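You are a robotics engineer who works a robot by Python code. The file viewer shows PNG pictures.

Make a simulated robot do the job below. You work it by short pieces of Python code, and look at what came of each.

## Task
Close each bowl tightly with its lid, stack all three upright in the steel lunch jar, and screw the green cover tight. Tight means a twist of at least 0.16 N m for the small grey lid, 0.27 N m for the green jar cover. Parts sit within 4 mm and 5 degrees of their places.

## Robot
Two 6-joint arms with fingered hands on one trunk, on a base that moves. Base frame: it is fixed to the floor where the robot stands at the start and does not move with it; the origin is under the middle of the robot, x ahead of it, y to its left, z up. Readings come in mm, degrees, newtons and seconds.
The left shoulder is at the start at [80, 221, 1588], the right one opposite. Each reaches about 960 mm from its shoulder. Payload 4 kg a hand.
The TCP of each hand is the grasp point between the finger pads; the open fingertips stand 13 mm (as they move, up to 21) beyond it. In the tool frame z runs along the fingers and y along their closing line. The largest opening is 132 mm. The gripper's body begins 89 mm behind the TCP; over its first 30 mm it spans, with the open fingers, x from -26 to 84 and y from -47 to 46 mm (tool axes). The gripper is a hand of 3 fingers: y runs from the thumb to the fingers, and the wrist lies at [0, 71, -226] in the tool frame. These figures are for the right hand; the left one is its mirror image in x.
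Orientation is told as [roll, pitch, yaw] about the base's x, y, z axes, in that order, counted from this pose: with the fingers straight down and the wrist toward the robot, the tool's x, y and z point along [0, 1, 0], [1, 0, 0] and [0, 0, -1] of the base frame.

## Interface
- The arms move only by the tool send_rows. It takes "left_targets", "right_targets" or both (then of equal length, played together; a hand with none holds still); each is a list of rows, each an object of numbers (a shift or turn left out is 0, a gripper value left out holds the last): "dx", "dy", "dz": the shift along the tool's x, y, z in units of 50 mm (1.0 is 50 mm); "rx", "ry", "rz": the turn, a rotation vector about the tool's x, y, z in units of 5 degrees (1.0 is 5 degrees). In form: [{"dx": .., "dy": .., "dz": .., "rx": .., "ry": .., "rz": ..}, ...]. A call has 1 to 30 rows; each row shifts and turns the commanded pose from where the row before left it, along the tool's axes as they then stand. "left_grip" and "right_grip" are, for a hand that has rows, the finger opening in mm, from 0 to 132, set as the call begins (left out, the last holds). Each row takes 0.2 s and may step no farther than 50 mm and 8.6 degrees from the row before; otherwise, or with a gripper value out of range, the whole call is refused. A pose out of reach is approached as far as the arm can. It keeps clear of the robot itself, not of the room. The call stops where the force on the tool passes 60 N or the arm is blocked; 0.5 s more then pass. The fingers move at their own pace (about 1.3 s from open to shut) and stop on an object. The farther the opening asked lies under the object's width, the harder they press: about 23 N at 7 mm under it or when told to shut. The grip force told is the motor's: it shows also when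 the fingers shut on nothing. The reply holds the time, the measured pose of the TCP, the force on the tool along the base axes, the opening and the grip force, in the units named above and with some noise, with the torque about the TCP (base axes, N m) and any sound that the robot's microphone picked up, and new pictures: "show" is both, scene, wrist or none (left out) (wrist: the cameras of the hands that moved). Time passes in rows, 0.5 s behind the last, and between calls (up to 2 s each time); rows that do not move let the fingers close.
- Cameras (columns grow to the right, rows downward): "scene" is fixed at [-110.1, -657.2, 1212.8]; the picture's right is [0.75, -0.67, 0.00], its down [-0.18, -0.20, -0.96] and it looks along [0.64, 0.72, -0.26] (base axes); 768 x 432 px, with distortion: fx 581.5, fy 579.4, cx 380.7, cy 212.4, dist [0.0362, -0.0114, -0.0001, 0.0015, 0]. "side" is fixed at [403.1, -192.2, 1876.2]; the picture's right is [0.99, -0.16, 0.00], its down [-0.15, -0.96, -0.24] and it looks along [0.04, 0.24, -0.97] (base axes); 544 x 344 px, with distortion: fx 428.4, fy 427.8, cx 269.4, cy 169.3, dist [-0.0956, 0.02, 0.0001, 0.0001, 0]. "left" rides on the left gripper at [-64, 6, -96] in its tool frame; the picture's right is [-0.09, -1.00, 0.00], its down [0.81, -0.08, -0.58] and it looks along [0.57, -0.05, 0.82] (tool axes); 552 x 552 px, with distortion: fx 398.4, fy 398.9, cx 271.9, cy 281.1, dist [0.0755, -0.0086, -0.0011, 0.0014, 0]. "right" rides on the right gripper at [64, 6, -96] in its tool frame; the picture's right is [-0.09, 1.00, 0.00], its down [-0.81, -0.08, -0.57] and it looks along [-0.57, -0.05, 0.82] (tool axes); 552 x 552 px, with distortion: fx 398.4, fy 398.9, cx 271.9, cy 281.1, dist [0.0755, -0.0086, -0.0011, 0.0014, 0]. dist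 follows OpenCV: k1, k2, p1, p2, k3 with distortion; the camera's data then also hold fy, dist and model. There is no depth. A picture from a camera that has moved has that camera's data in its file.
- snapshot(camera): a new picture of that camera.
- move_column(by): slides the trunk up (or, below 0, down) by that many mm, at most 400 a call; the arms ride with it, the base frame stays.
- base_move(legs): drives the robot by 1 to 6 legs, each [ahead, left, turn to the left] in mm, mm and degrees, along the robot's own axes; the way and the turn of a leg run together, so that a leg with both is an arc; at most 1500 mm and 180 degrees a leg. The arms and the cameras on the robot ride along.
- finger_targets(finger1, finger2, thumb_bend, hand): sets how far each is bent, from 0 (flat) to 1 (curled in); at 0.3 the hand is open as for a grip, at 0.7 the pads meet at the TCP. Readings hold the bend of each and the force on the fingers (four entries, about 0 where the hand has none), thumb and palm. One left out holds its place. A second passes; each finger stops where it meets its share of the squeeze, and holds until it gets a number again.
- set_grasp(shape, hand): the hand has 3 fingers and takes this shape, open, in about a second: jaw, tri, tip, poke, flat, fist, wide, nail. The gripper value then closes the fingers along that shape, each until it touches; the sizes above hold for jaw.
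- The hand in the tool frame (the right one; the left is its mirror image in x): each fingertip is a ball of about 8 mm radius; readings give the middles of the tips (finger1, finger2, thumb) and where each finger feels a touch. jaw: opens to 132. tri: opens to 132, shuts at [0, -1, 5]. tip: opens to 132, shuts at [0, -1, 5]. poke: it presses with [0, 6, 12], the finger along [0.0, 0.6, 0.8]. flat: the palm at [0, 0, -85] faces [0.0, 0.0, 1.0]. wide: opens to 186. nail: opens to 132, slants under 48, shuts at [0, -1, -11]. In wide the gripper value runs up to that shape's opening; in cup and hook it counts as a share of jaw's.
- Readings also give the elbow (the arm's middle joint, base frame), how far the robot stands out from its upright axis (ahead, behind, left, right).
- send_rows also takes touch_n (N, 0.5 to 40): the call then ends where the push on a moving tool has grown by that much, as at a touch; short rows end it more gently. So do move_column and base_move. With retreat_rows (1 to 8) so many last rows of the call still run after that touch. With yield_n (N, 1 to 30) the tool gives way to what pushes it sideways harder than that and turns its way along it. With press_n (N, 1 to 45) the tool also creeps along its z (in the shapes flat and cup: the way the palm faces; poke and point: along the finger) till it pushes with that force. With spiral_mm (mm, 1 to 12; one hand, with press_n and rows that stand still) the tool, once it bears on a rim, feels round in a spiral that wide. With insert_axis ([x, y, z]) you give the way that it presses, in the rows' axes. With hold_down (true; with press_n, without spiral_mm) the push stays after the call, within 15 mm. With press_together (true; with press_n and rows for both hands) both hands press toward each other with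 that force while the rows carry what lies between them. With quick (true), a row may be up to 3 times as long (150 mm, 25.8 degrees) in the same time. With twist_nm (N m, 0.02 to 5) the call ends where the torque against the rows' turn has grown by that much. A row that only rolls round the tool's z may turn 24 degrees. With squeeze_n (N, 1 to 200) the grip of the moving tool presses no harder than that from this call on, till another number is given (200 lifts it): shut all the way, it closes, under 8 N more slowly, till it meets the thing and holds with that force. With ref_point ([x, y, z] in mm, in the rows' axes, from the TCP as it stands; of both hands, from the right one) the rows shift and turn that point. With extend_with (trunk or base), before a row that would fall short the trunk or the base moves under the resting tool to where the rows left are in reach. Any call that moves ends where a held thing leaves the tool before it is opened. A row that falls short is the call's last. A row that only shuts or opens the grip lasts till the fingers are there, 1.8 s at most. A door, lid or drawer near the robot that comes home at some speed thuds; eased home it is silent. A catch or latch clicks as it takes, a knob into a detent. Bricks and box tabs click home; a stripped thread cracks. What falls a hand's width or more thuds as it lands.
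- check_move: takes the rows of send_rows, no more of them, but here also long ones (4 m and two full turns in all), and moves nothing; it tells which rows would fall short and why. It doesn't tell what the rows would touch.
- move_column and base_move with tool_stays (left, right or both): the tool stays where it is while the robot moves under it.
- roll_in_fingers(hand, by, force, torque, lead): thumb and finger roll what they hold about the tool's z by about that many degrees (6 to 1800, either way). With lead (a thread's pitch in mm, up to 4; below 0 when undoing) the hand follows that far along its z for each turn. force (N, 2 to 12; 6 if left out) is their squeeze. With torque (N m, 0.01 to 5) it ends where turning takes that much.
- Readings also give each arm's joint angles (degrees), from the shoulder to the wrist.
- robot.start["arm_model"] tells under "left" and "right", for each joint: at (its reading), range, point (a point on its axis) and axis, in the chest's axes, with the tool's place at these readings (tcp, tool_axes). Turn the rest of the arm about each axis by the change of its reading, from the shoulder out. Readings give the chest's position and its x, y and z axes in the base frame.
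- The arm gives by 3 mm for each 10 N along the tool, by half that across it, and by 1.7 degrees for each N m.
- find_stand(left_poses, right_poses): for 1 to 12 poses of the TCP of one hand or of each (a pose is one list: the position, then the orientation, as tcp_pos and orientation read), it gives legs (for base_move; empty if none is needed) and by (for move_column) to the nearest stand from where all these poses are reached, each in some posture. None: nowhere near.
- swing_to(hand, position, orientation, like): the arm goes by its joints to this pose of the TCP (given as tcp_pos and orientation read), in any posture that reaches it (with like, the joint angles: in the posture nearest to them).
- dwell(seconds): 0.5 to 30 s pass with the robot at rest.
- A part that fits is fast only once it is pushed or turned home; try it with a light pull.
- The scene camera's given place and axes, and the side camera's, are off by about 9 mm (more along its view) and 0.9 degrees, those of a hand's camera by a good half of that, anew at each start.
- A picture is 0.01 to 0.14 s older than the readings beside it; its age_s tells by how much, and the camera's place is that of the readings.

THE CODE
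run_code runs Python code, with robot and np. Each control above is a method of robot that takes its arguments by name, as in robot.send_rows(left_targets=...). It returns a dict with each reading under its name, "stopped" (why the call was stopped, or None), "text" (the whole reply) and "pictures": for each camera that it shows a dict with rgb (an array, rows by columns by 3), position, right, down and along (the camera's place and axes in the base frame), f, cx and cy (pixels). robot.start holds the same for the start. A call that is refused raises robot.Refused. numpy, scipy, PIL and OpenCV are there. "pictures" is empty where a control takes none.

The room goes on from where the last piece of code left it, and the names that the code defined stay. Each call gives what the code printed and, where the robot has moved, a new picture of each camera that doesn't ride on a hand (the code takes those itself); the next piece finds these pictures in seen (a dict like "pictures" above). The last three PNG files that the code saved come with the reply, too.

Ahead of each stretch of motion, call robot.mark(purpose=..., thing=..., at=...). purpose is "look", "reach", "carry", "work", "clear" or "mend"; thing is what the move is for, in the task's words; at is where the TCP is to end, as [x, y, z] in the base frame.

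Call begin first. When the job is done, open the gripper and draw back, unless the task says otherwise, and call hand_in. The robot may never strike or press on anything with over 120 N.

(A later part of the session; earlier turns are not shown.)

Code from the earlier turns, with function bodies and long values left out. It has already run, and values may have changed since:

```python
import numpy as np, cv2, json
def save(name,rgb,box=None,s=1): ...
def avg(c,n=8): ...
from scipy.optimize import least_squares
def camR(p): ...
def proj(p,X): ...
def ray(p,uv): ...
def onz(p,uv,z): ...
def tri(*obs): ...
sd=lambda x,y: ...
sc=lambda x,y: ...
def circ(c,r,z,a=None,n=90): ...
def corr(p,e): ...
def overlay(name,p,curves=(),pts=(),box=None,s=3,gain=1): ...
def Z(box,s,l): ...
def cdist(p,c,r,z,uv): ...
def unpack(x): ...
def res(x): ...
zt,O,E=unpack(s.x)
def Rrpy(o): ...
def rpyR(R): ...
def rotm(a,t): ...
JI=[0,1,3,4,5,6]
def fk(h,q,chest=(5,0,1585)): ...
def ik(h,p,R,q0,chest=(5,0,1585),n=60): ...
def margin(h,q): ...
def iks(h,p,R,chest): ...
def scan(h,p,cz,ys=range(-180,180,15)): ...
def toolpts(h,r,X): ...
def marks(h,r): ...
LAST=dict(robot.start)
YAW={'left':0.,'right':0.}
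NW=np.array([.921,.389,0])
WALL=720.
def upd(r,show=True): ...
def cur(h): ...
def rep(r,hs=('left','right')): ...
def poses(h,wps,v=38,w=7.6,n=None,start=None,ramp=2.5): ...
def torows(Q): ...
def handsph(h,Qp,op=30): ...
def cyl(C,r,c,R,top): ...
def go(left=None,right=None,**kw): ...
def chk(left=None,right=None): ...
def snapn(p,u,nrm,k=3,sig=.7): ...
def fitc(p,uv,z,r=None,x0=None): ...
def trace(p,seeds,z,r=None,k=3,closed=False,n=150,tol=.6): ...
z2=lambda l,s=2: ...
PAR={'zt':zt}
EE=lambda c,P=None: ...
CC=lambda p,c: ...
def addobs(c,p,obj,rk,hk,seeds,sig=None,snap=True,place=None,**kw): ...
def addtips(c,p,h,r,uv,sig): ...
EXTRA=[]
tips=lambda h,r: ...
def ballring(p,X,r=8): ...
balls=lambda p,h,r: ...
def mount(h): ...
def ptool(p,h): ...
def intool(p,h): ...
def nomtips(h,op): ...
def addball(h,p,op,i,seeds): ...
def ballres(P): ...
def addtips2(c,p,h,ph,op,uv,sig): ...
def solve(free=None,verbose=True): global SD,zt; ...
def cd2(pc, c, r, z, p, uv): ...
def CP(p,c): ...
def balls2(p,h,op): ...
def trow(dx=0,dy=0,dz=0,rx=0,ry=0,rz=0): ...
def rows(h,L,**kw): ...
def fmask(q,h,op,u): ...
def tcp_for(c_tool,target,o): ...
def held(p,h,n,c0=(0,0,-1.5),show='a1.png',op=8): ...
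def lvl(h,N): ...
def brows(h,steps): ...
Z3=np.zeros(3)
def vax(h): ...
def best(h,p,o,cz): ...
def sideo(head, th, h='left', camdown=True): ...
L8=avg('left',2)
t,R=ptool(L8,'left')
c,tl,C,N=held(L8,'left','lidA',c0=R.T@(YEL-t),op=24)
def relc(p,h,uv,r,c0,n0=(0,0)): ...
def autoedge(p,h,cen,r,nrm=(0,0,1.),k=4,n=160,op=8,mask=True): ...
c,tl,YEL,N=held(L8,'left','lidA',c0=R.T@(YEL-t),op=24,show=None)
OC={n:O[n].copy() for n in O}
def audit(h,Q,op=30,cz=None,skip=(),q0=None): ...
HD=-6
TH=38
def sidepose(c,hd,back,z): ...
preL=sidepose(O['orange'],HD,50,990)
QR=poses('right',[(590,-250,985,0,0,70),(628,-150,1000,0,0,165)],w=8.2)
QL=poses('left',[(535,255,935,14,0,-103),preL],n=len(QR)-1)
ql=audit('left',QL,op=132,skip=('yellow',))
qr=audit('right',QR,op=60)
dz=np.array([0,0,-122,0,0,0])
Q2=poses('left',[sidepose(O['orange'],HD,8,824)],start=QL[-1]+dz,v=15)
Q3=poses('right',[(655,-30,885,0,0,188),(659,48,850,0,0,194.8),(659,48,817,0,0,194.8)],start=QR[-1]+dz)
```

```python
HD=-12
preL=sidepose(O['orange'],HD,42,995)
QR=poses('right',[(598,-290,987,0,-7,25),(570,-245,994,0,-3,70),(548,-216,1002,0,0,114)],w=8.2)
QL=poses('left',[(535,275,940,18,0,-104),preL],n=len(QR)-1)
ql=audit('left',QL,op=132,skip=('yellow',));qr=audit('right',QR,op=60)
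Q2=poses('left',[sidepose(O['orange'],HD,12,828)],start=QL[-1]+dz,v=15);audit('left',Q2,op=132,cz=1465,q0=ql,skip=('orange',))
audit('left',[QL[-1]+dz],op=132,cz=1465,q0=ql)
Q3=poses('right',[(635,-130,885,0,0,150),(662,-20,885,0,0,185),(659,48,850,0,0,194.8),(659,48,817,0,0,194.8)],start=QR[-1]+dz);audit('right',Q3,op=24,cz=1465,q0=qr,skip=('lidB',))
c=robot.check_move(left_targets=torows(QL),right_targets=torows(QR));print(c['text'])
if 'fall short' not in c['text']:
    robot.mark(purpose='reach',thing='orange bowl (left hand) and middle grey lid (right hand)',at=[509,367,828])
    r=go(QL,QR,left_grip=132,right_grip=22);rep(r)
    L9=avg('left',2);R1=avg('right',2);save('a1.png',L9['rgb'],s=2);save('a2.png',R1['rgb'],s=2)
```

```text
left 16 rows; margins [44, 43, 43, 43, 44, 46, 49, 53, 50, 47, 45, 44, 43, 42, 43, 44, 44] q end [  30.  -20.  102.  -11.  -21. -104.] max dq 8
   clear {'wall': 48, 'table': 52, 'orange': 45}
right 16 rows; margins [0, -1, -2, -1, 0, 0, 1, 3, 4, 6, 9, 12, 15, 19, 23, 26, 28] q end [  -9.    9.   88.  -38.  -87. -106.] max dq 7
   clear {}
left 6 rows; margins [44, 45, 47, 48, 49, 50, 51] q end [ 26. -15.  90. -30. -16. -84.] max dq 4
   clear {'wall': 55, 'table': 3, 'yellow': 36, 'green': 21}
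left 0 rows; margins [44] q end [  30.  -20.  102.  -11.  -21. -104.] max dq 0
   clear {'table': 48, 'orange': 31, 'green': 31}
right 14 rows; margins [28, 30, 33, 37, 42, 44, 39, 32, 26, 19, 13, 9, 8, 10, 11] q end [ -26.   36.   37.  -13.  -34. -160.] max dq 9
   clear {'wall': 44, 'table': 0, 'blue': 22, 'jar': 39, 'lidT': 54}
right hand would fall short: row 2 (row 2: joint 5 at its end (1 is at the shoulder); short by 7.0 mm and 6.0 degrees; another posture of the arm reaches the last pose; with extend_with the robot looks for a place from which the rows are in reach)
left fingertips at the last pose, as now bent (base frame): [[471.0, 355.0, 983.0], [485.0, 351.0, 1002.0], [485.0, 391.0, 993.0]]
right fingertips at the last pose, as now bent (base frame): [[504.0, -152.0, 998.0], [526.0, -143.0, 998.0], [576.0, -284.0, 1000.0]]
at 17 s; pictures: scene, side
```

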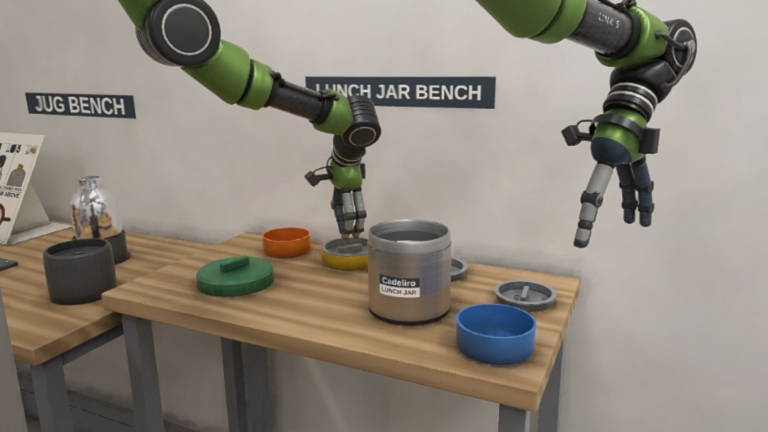

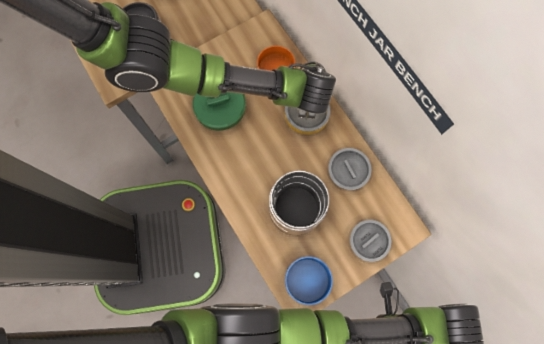

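```python
QR=poses('right',[(622,-298,976,0,-4,18),(592,-255,978,0,-2,65),(548,-216,1002,0,0,114)],w=8.2)
QL=poses('left',[(535,275,940,18,0,-104),preL],n=len(QR)-1)
ql=audit('left',QL,op=132,skip=('yellow',));qr=audit('right',QR,op=60)
c=robot.check_move(left_targets=torows(QL),right_targets=torows(QR));print(c['text'])
if 'fall short' not in c['text']:
    robot.mark(purpose='reach',thing='orange bowl (left hand) and middle grey lid (right hand)',at=[509,367,828])
    r=go(QL,QR,left_grip=132,right_grip=22);rep(r)
    L9=avg('left',2);R1=avg('right',2);save('a1.png',L9['rgb'],s=2);save('a2.png',R1['rgb'],s=2)
```

```text
left 16 rows; margins [44, 43, 43, 43, 44, 46, 49, 53, 50, 47, 45, 44, 43, 42, 43, 44, 44] q end [  30.  -20.  102.  -11.  -21. -104.] max dq 8
   clear {'wall': 48, 'table': 52, 'orange': 45}
right 16 rows; margins [0, 0, 2, 4, 5, 5, 6, 7, 8, 10, 13, 15, 18, 21, 24, 27, 28] q end [  -9.    9.   88.  -38.  -87. -106.] max dq 7
   clear {}
every row is in reach
left fingertips at the last pose, as now bent (base frame): [[471.0, 355.0, 983.0], [485.0, 351.0, 1002.0], [485.0, 391.0, 993.0]]
right fingertips at the last pose, as now bent (base frame): [[504.0, -152.0, 999.0], [526.0, -143.0, 999.0], [576.0, -284.0, 1000.0]]
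t 21.8 stopped: None | chest z 1586.8
  left [477.4, 372.7, 994.6] [52.0, 0.2, -102.0] F [0.0, 0.7, -0.4] T [0.0, 0.0, 0.0] open 131.1 grip 0.0 ff [0.0, 0.0, 0.0, 0.0, 0.0, 0.0]
     tips [[-11.6, 74.4, 4.6], [12.1, 73.8, 5.1], [-0.2, -75.1, 4.5]] q [29.7, -20.3, 0.0, 101.8, -13.7, -19.9, -101.5]
  right [545.0, -215.9, 1002.5] [0.1, 0.2, 114.0] F [-0.5, -0.1, 0.6] T [0.01, 0.01, -0.01] open 20.8 grip 0.0 ff [0.0, 0.0, 0.0, 0.1, 0.0, 0.0]
     tips [[12.1, 19.0, 5.2], [-12.2, 19.5, 4.6], [-0.4, -20.0, 3.4]] q [-9.3, 9.1, 0.0, 88.3, -38.7, -86.3, -106.0]
  extra {"left joints allow a turn about the tool's z of": [10.0, -330.0], "right joints allow a turn about the tool's z of": [50.0, -60.0]}
at 22 s; pictures: scene, side, a1.png, a2.png
```

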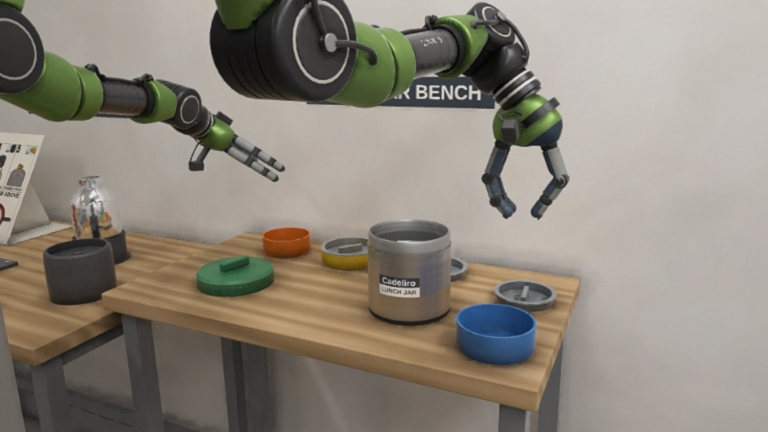

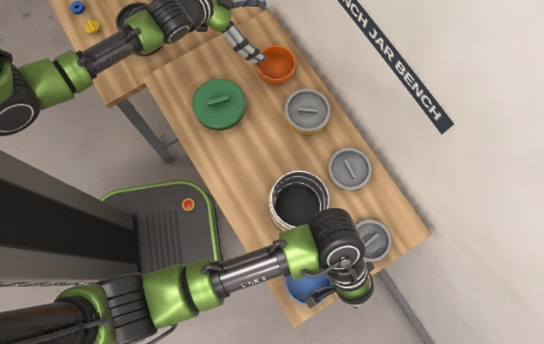

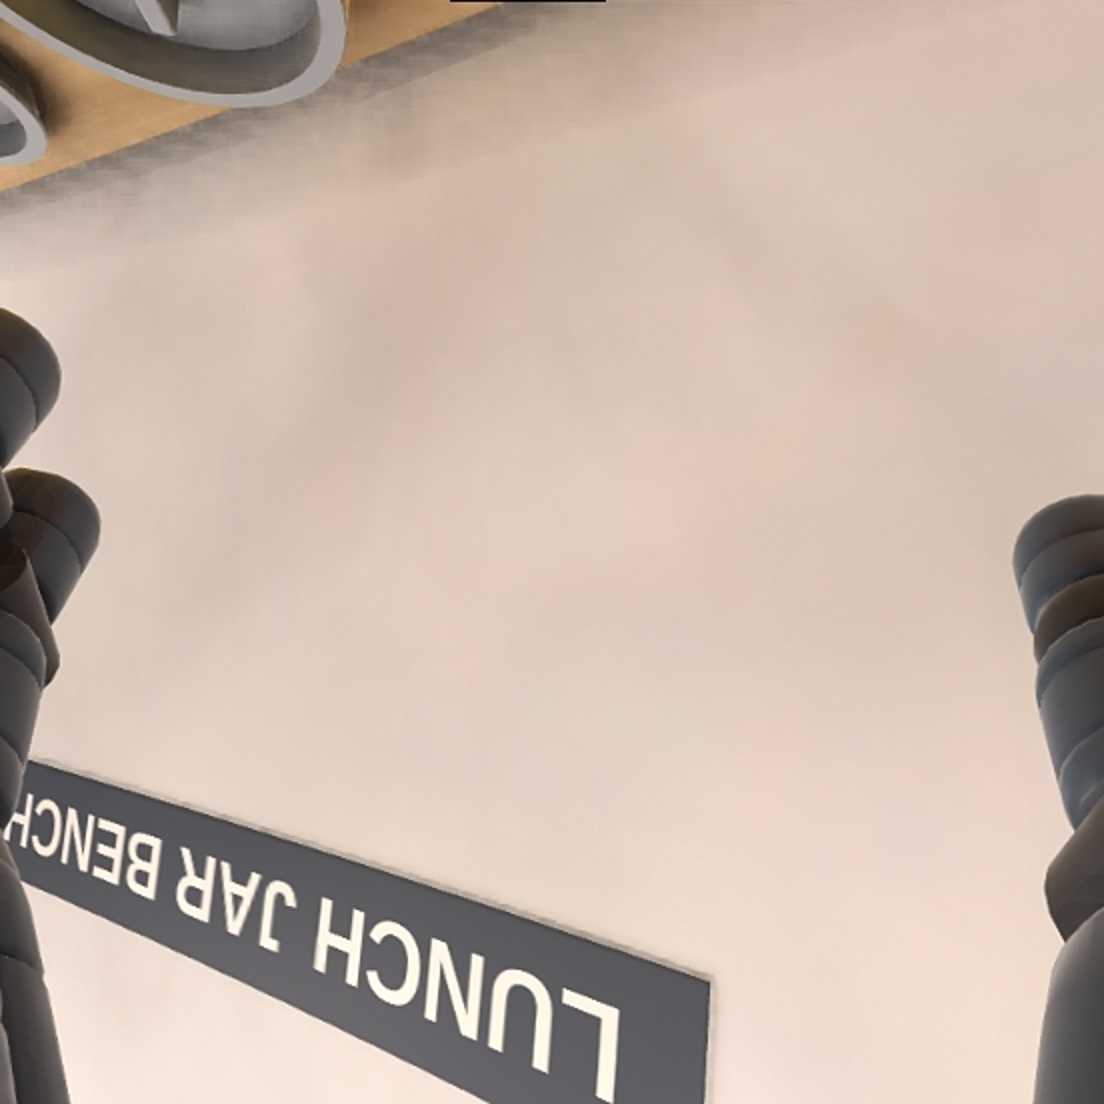

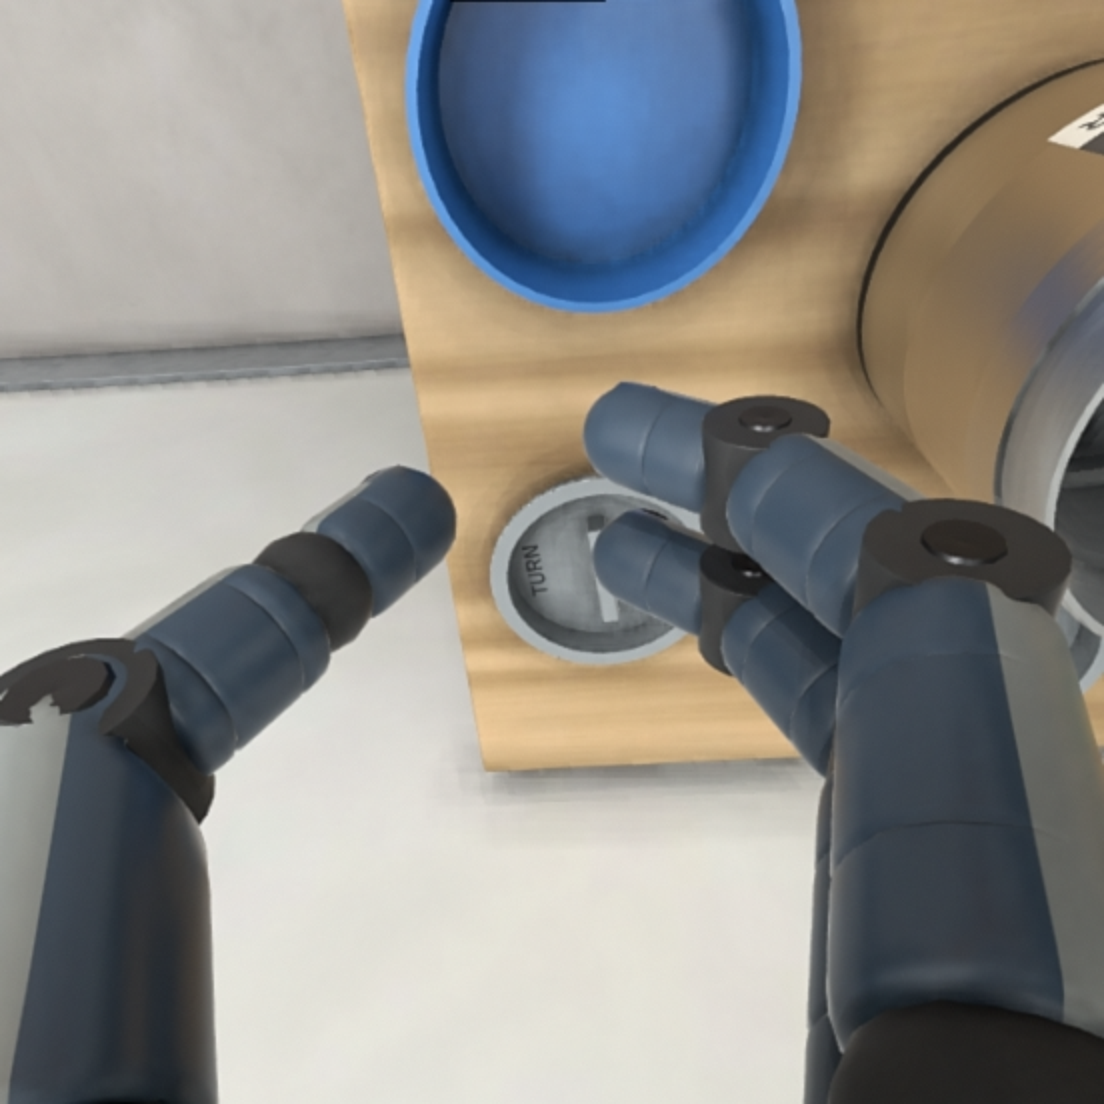

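```python
r=upd(robot.move_column(by=-122));rep(r)
L10=avg('left',2);R2=avg('right',2);save('a1.png',L10['rgb'],s=2);save('a2.png',R2['rgb'],s=2)
D2=avg('side',5);S2=avg('scene',5)
for h,p in(('left',L10),('right',R2)): print(ptool(p,h)[0])
```

```text
t 23.8 stopped: None | chest z 1465.7
  left [476.4, 371.8, 872.8] [52.1, 0.4, -102.0] F [-0.7, 0.8, 0.5] T [0.02, 0.02, -0.02] open 131.1 grip 0.0 ff [0.1, 0.0, 0.0, 0.0, 0.1, 0.0]
     tips [[-11.6, 74.4, 4.6], [12.1, 73.8, 5.1], [-0.2, -75.1, 4.5]] q [29.6, -20.3, 0.0, 101.9, -14.0, -20.0, -101.2]
  right [545.7, -215.2, 882.4] [0.1, 0.2, 114.0] F [0.7, 0.3, 0.8] T [-0.01, 0.0, 0.0] open 20.8 grip 0.0 ff [0.0, 0.0, 0.0, 0.1, 0.0, 0.1]
     tips [[12.1, 19.0, 5.2], [-12.2, 19.5, 4.6], [-0.4, -20.0, 3.4]] q [-9.3, 9.0, 0.0, 88.5, -38.7, -86.4, -106.1]
[478.7 371.5 875.1]
[ 544.7 -215.3  882.5]
at 24 s; pictures: scene, side, a1.png, a2.png
```

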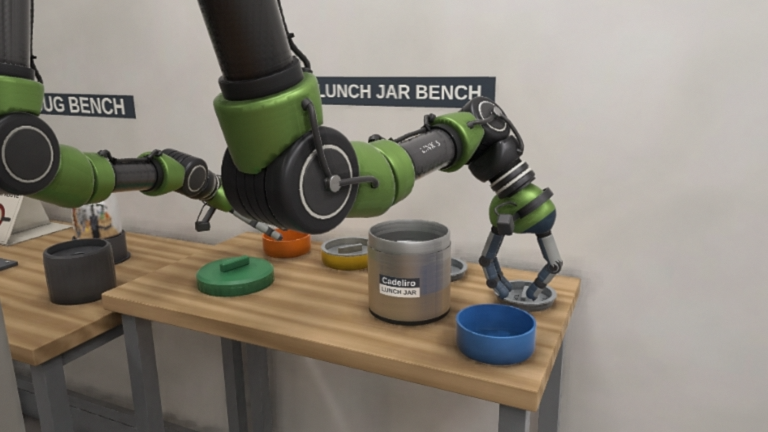

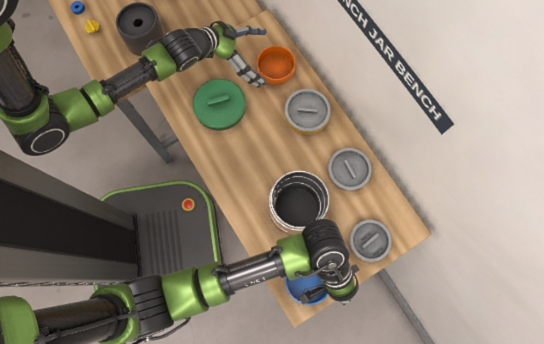

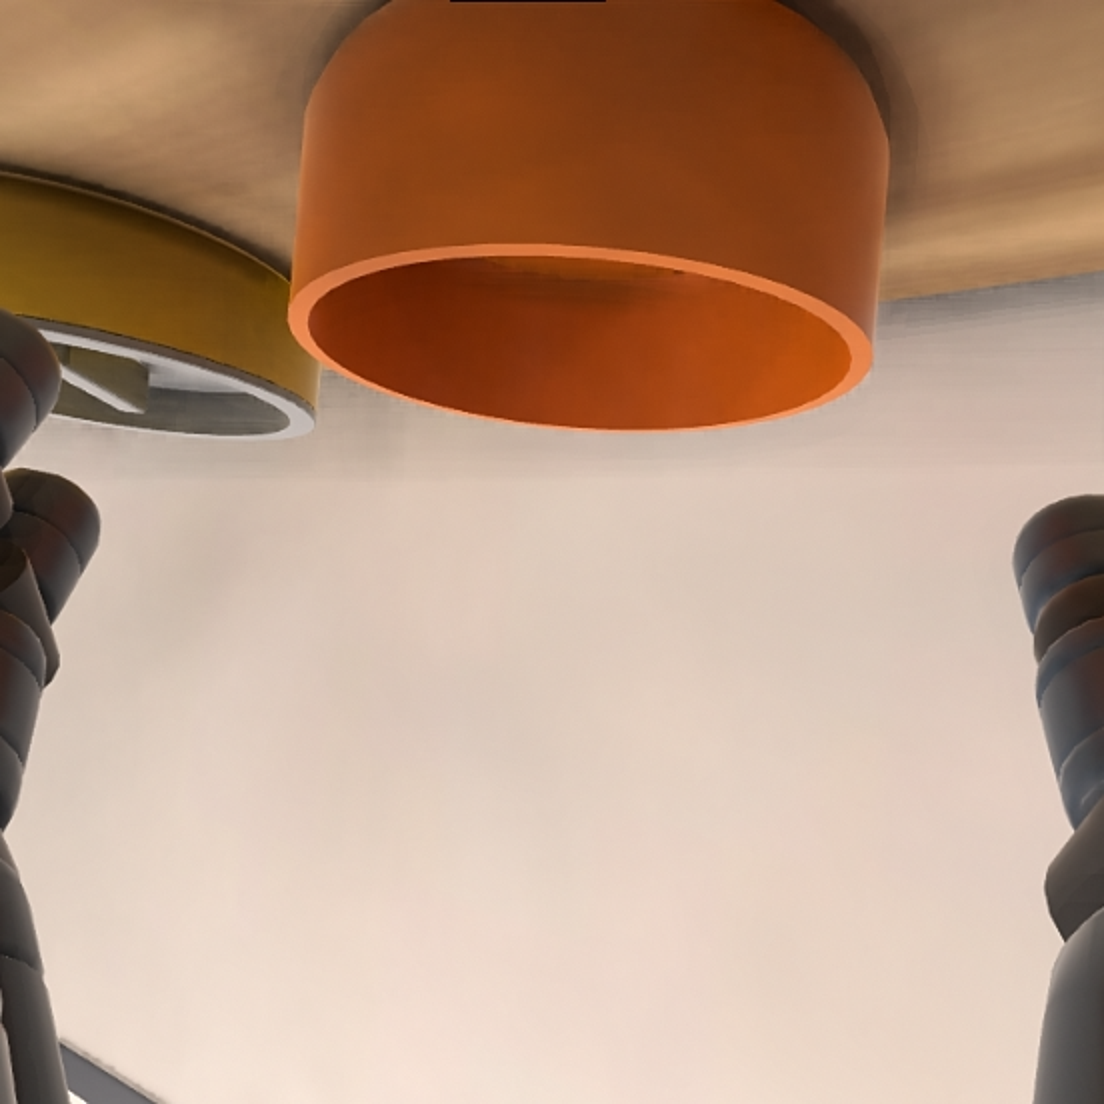

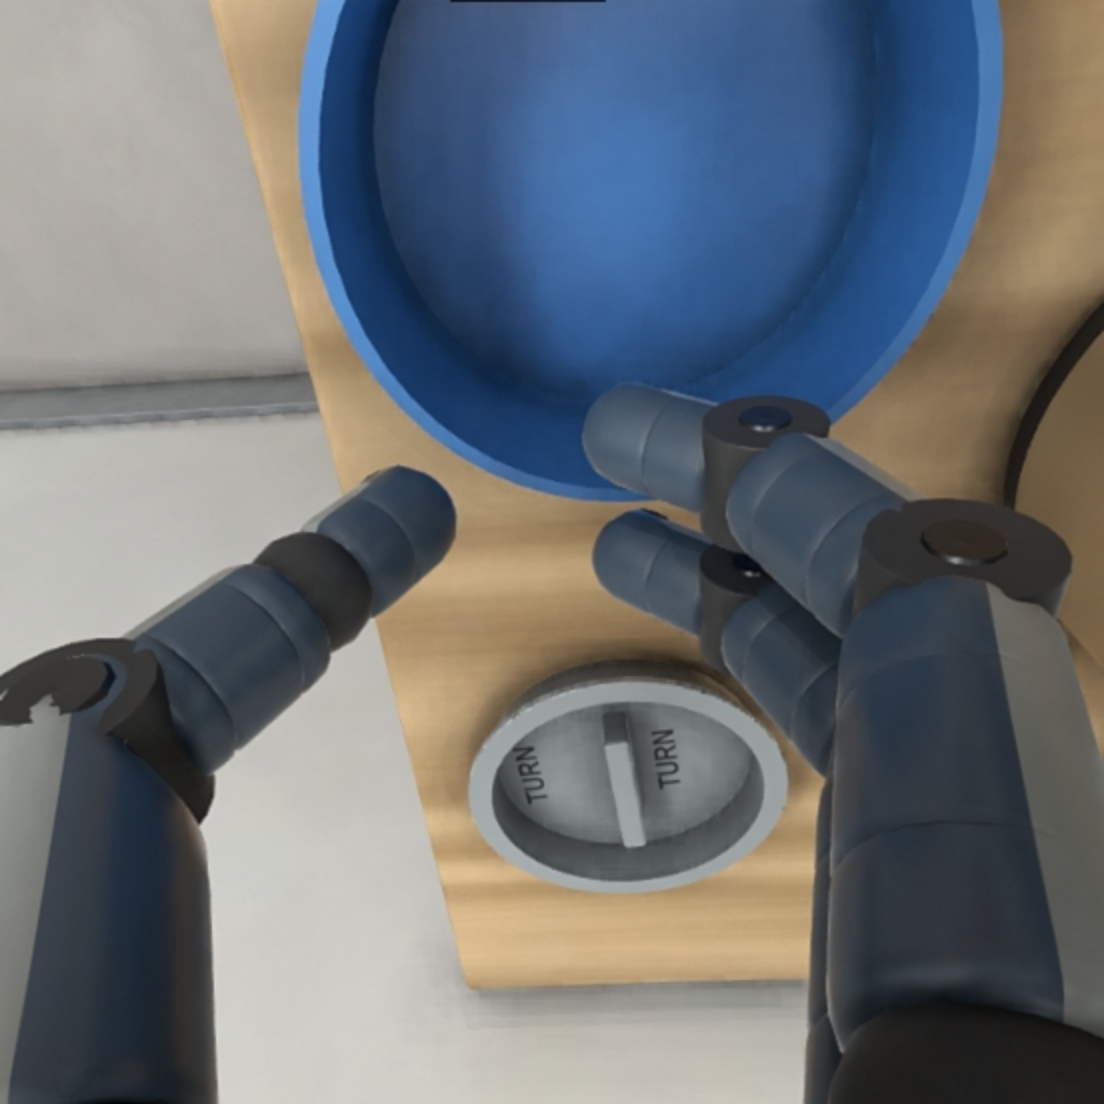

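```python
PAR['orange.rb']=51.;PAR['orange.ri']=48.5
eL=[addobs('left',L10,'orange','r','h',z2([(289,318),(340,268),(520,243),(750,272),(873,358),(800,413),(640,432),(420,408)]),closed=True,k=1.5),
addobs('left',L10,'orange','ri','h',z2([(330,353),(308,322),(380,270),(520,256),(750,286),(852,358),(815,397)]),k=1.5)]
eL2=addobs('left',L10,'orange','rb','0',[z2([(308,105),(340,48),(385,8)]),z2([(790,10),(850,65),(882,120)])],k=1.5);eL.append(eL2)
eR1=[addobs('right',R1,'blue','r','h',z2([(415,15),(406,90),(450,240),(595,312),(750,230),(801,60),(797,15)]),k=2),
addobs('right',R1,'blue','ri','h',z2([(428,15),(417,90),(458,234),(595,303),(742,223),(789,60),(784,15)]),k=1.5),
addobs('right',R1,'lidT','r','h',z2([(575,478),(515,515),(490,575),(520,637),(600,664),(675,642)]),k=1.5),
addobs('right',R1,'lidT','ri','h',z2([(585,495),(530,525),(507,575),(533,627),(600,651),(665,632)]),k=1.5),
addobs('right',R1,'jar','rb','0',z2([(1092,62),(990,110),(900,202),(860,300),(860,360)]),k=1.5)]
eR2=[addobs('right',R2,'blue','r','h',[z2([(314,15),(299,140),(330,295),(430,430),(600,501)]),z2([(845,412),(950,285),(1003,80),(1000,15)])],k=2),
addobs('right',R2,'blue','ri','h',[z2([(338,15),(319,140),(349,290),(440,421),(590,486)]),z2([(830,404),(930,278),(979,80),(974,15)])],k=2),
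addobs('right',R2,'lidT','r','h',z2([(469,795),(520,710),(630,680),(745,712),(787,785),(740,858),(630,892),(520,866)]),closed=True,k=1.5),
addobs('right',R2,'lidT','ri','h',z2([(492,795),(535,727),(630,700),(728,728),(765,785),(722,850),(630,880),(535,858)]),closed=True,k=1.5)]
b3=[addball('right',R1,22,0,z2([(618,385),(597,402),(584,430),(589,458),(605,476)])),addball('right',R2,22,1,z2([(625,513),(603,530),(593,558),(600,582),(615,597)])),addball('right',R1,22,2,z2([(405,466),(432,475),(450,495),(456,522),(448,550)]))]
EXTRA.append(lambda P:(P['zt']-803.2)/1.)
solve()
overlay('a1.png',CP(L10,'left'),[circ(O['orange'],PAR['orange.r'],zt+PAR['orange.h'])],eL,s=1.7)
overlay('a2.png',CP(R1,'right'),[circ(O['jar'],PAR['jar.r'],zt+PAR['jar.h'],n=200)],eR1,s=1.7)
overlay('a3.png',CP(R2,'right'),[],eR2,s=1.7)
A=onz(CP(R2,'right'),z2([(606,743),(627,741),(625,847),(645,845)]),zt+PAR['lidT.h']);d=A[2:].mean(0)-A[:2].mean(0);print(A.mean(0),np.linalg.norm(d),np.degrees(np.arctan2(d[1],d[0])))
```

```text
cost 97.4 zt 804.3±0.5 ball 8.36
  blue x=501.7±0.5 y=-208.9±0.4 r=56.0±0.2 h=40.4±0.7 ri=52.8±0.2
  green x=352.8±1.1 y=280.9±1.6 r=70.8±0.7 h=19.2±1.3
  jar x=504.7±0.5 y=-29.4±0.4 r=66.3±0.6 h=134.4±0.9 rb=67.9±0.3
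  lidA x=408.6±0.4 y=108.9±0.4 r=59.8±0.2 h=13.2±0.5 ri=52.4±0.2
  lidB x=659.4±1.3 y=48.3±1.2 r=56.2±0.8 h=13.1±0.6
  lidT x=673.8±0.8 y=-139.4±0.6 r=52.1±0.2 h=12.9±0.8 ri=44.4±0.2
  orange x=520.3±0.6 y=365.0±0.7 r=52.0±0.2 h=36.5±0.2 ri=48.8±0.2 rb=50.4±0.2
  yellow x=579.1±0.6 y=220.8±0.5 r=59.9±0.2 h=28.7±0.4 ri=56.6±0.2 rb=58.0±0.5
  scene [-4.28, 4.24, -22.58, -0.02, 0.06, -0.79] [2.78, 2.33, 1.87, 0.12, 0.15, 0.12]
  side [3.24, -2.2, -1.57, -0.53, -0.28, -0.03] [4.1, 4.22, 2.3, 0.22, 0.22, 0.14]
  left [-1.49, 2.21, 6.14, 0.04, 0.08, 0.71] [0.32, 0.23, 0.4, 0.08, 0.12, 0.07]
  right [3.24, 3.56, -11.78, -0.13, 0.04, -0.15] [0.4, 0.37, 0.46, 0.14, 0.14, 0.12]
  rms [('~0', 'yellow.r', 0.1), ('~0', 'yellow.ri', 0.11), ('~0', 'orange.r', 0.1), ('~1', 'lidA.r', 0.26), ('~1', 'lidA.ri', 0.12), ('~1', 'yellow.r', 0.12), ('~1', 'jar.rb', 0.11), ('~2', 'blue.r', 0.15), ('~3', 'lidA.r', 0.31), ('~3', 'lidA.ri', 0.27), ('~3', 'yellow.r', 0.09), ('~3', 'yellow.rb', 0.53), ('~4', 'orange.r', 0.14), ('~4', 'orange.ri', 0.11), ('~4', 'orange.rb', 0.27), ('~5', 'blue.r', 0.09), ('~5', 'blue.ri', 0.11), ('~5', 'lidT.r', 0.27), ('~5', 'lidT.ri', 0.14), ('~5', 'jar.rb', 0.09), ('~6', 'blue.r', 0.13), ('~6', 'blue.ri', 0.12), ('~6', 'lidT.r', 0.28), ('~6', 'lidT.ri', 0.21)]
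  ball [1.1, 0.6, 0.9, 0.3, 0.5, 0.4, 1.2, 0.2, 1.0, 0.4, 0.5, 0.7]
  pics {'~0': [0.2, 0.4, -0.8], '~1': [0.1, 0.2, -0.4], '~2': [1.1, -0.3, 0.2], '~3': [-0.2, -0.4, 0.2], '~4': [-1.2, -0.1, 0.2], '~5': [0.3, -0.2, 0.0], '~6': [1.0, -0.6, 0.3]}
[ 672.9 -139.6  817.2] 52.14638692173175 28.382811018124656
at 24 s; pictures: a1.png, a2.png, a3.png
```

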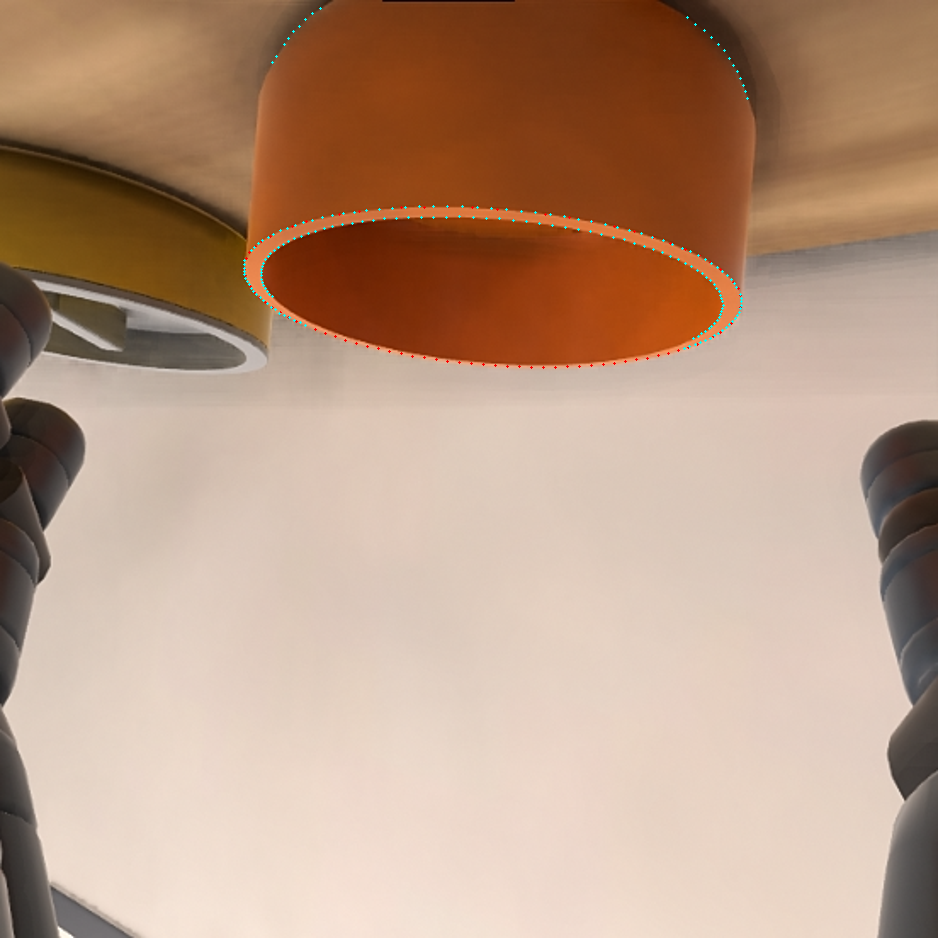

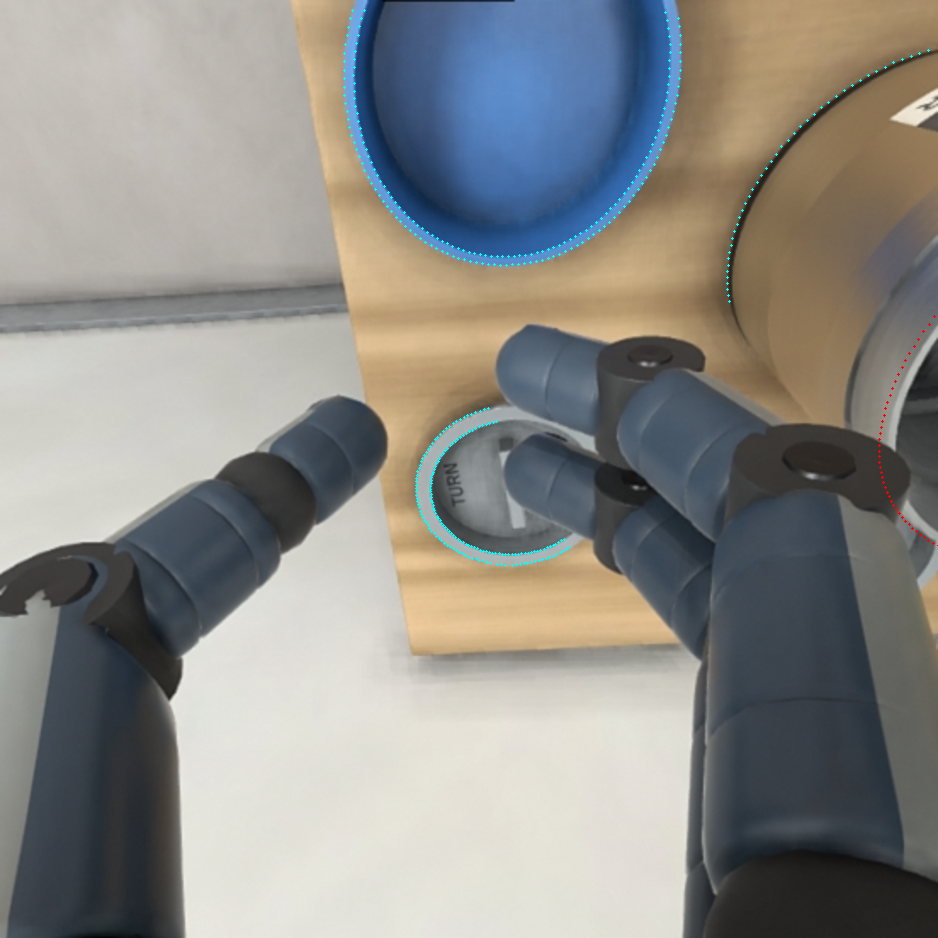

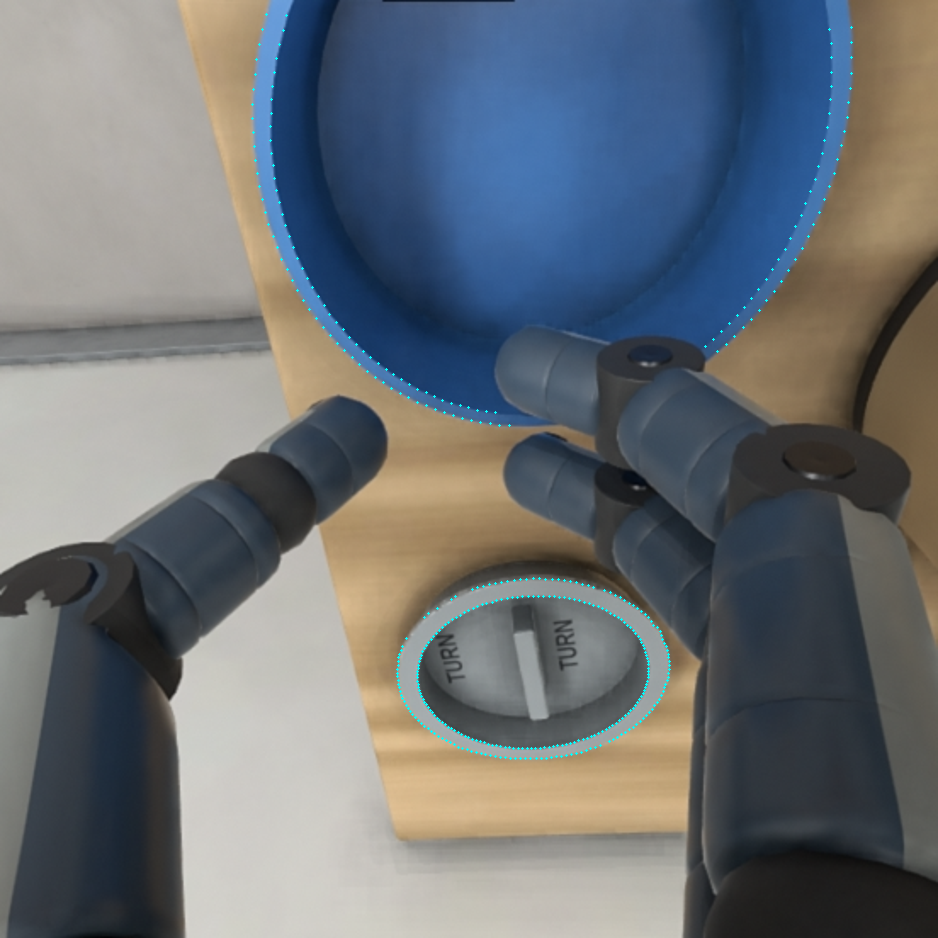

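```python
def true(h):
    p=robot.snapshot(camera=h)['pictures'][h];t,R=ptool(p,h);o=rpyR(R);o[2]=YAW[h]+(o[2]-YAW[h]+180)%360-180;return np.r_[t,o]
for n in('blue','lidB','lidT','orange','jar','green'): OC[n]=O[n].copy()
OC['jar'][2]=68
QR=poses('right',[(635,-130,885,0,0,150),(662,-20,880,0,0,186),(659.4,48.3,840,0,0,194.8)],start=true('right'))
QL=poses('left',[sidepose(O['orange'],HD,12,828.5)],n=len(QR)-1,start=true('left'))
ql=audit('left',QL,op=132,skip=('orange',));qr=audit('right',QR,op=22)
c=robot.check_move(left_targets=torows(QL),right_targets=torows(QR));print(c['text'])
if 'fall short' not in c['text']:
    r=go(QL,QR);rep(r)
    L11=avg('left',2);R3=avg('right',2);save('a1.png',L11['rgb'],s=2);save('a2.png',R3['rgb'],s=2);print(true('left'),QL[-1],true('right'))
```

```text
left 14 rows; margins [44, 44, 45, 46, 47, 47, 48, 48, 49, 49, 50, 50, 51, 51, 51] q end [ 25. -14.  90. -31. -16. -83.] max dq 1
   clear {'wall': 55, 'table': 4, 'yellow': 37, 'green': 21}
right 14 rows; margins [28, 29, 33, 37, 41, 45, 40, 35, 29, 22, 16, 10, 8, 9, 9] q end [ -26.   35.   43.  -11.  -39. -162.] max dq 7
   clear {'wall': 44, 'table': 23, 'blue': 24, 'jar': 37, 'lidT': 54, 'lidB': 9}
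every row is in reach
left fingertips at the last pose, as now bent (base frame): [[489.0, 297.0, 814.0], [503.0, 294.0, 833.0], [526.0, 441.0, 824.0]]
right fingertips at the last pose, as now bent (base frame): [[645.0, 32.0, 835.0], [639.0, 56.0, 835.0], [680.0, 54.0, 836.0]]
t 27.7 stopped: None | chest z 1464.7
  left [507.6, 368.4, 826.2] [52.1, 0.4, -102.0] F [0.5, -0.3, 0.5] T [0.0, 0.0, 0.01] open 131.1 grip 0.1 ff [0.1, 0.0, 0.1, 0.1, 0.0, 0.1]
     tips [[-11.6, 74.4, 4.6], [12.1, 73.8, 5.1], [-0.2, -75.1, 4.5]] q [25.8, -14.4, 0.0, 89.0, -32.9, -14.9, -80.5]
  right [661.0, 49.2, 837.7] [-0.1, 0.1, -165.2] F [-0.8, -0.1, -0.2] T [0.02, 0.0, -0.03] open 20.8 grip 0.0 ff [0.0, 0.1, 0.0, 0.1, 0.0, 0.0]
     tips [[12.1, 19.0, 5.2], [-12.2, 19.5, 4.6], [-0.4, -20.0, 3.4]] q [-26.2, 34.1, 0.0, 43.4, -11.8, -38.1, -162.0]
  extra {"left joints allow a turn about the tool's z of": [180.0, -360.0], "right joints allow a turn about the tool's z of": [40.0, 0.0]}
[ 508.7  369.7  827.9   52.1    0.2 -102. ] [ 508.5  367.5  828.5   52.     0.  -102. ] [660.4  49.5 838.2   0.    0.4 194.8]
at 28 s; pictures: scene, side, a1.png, a2.png
```

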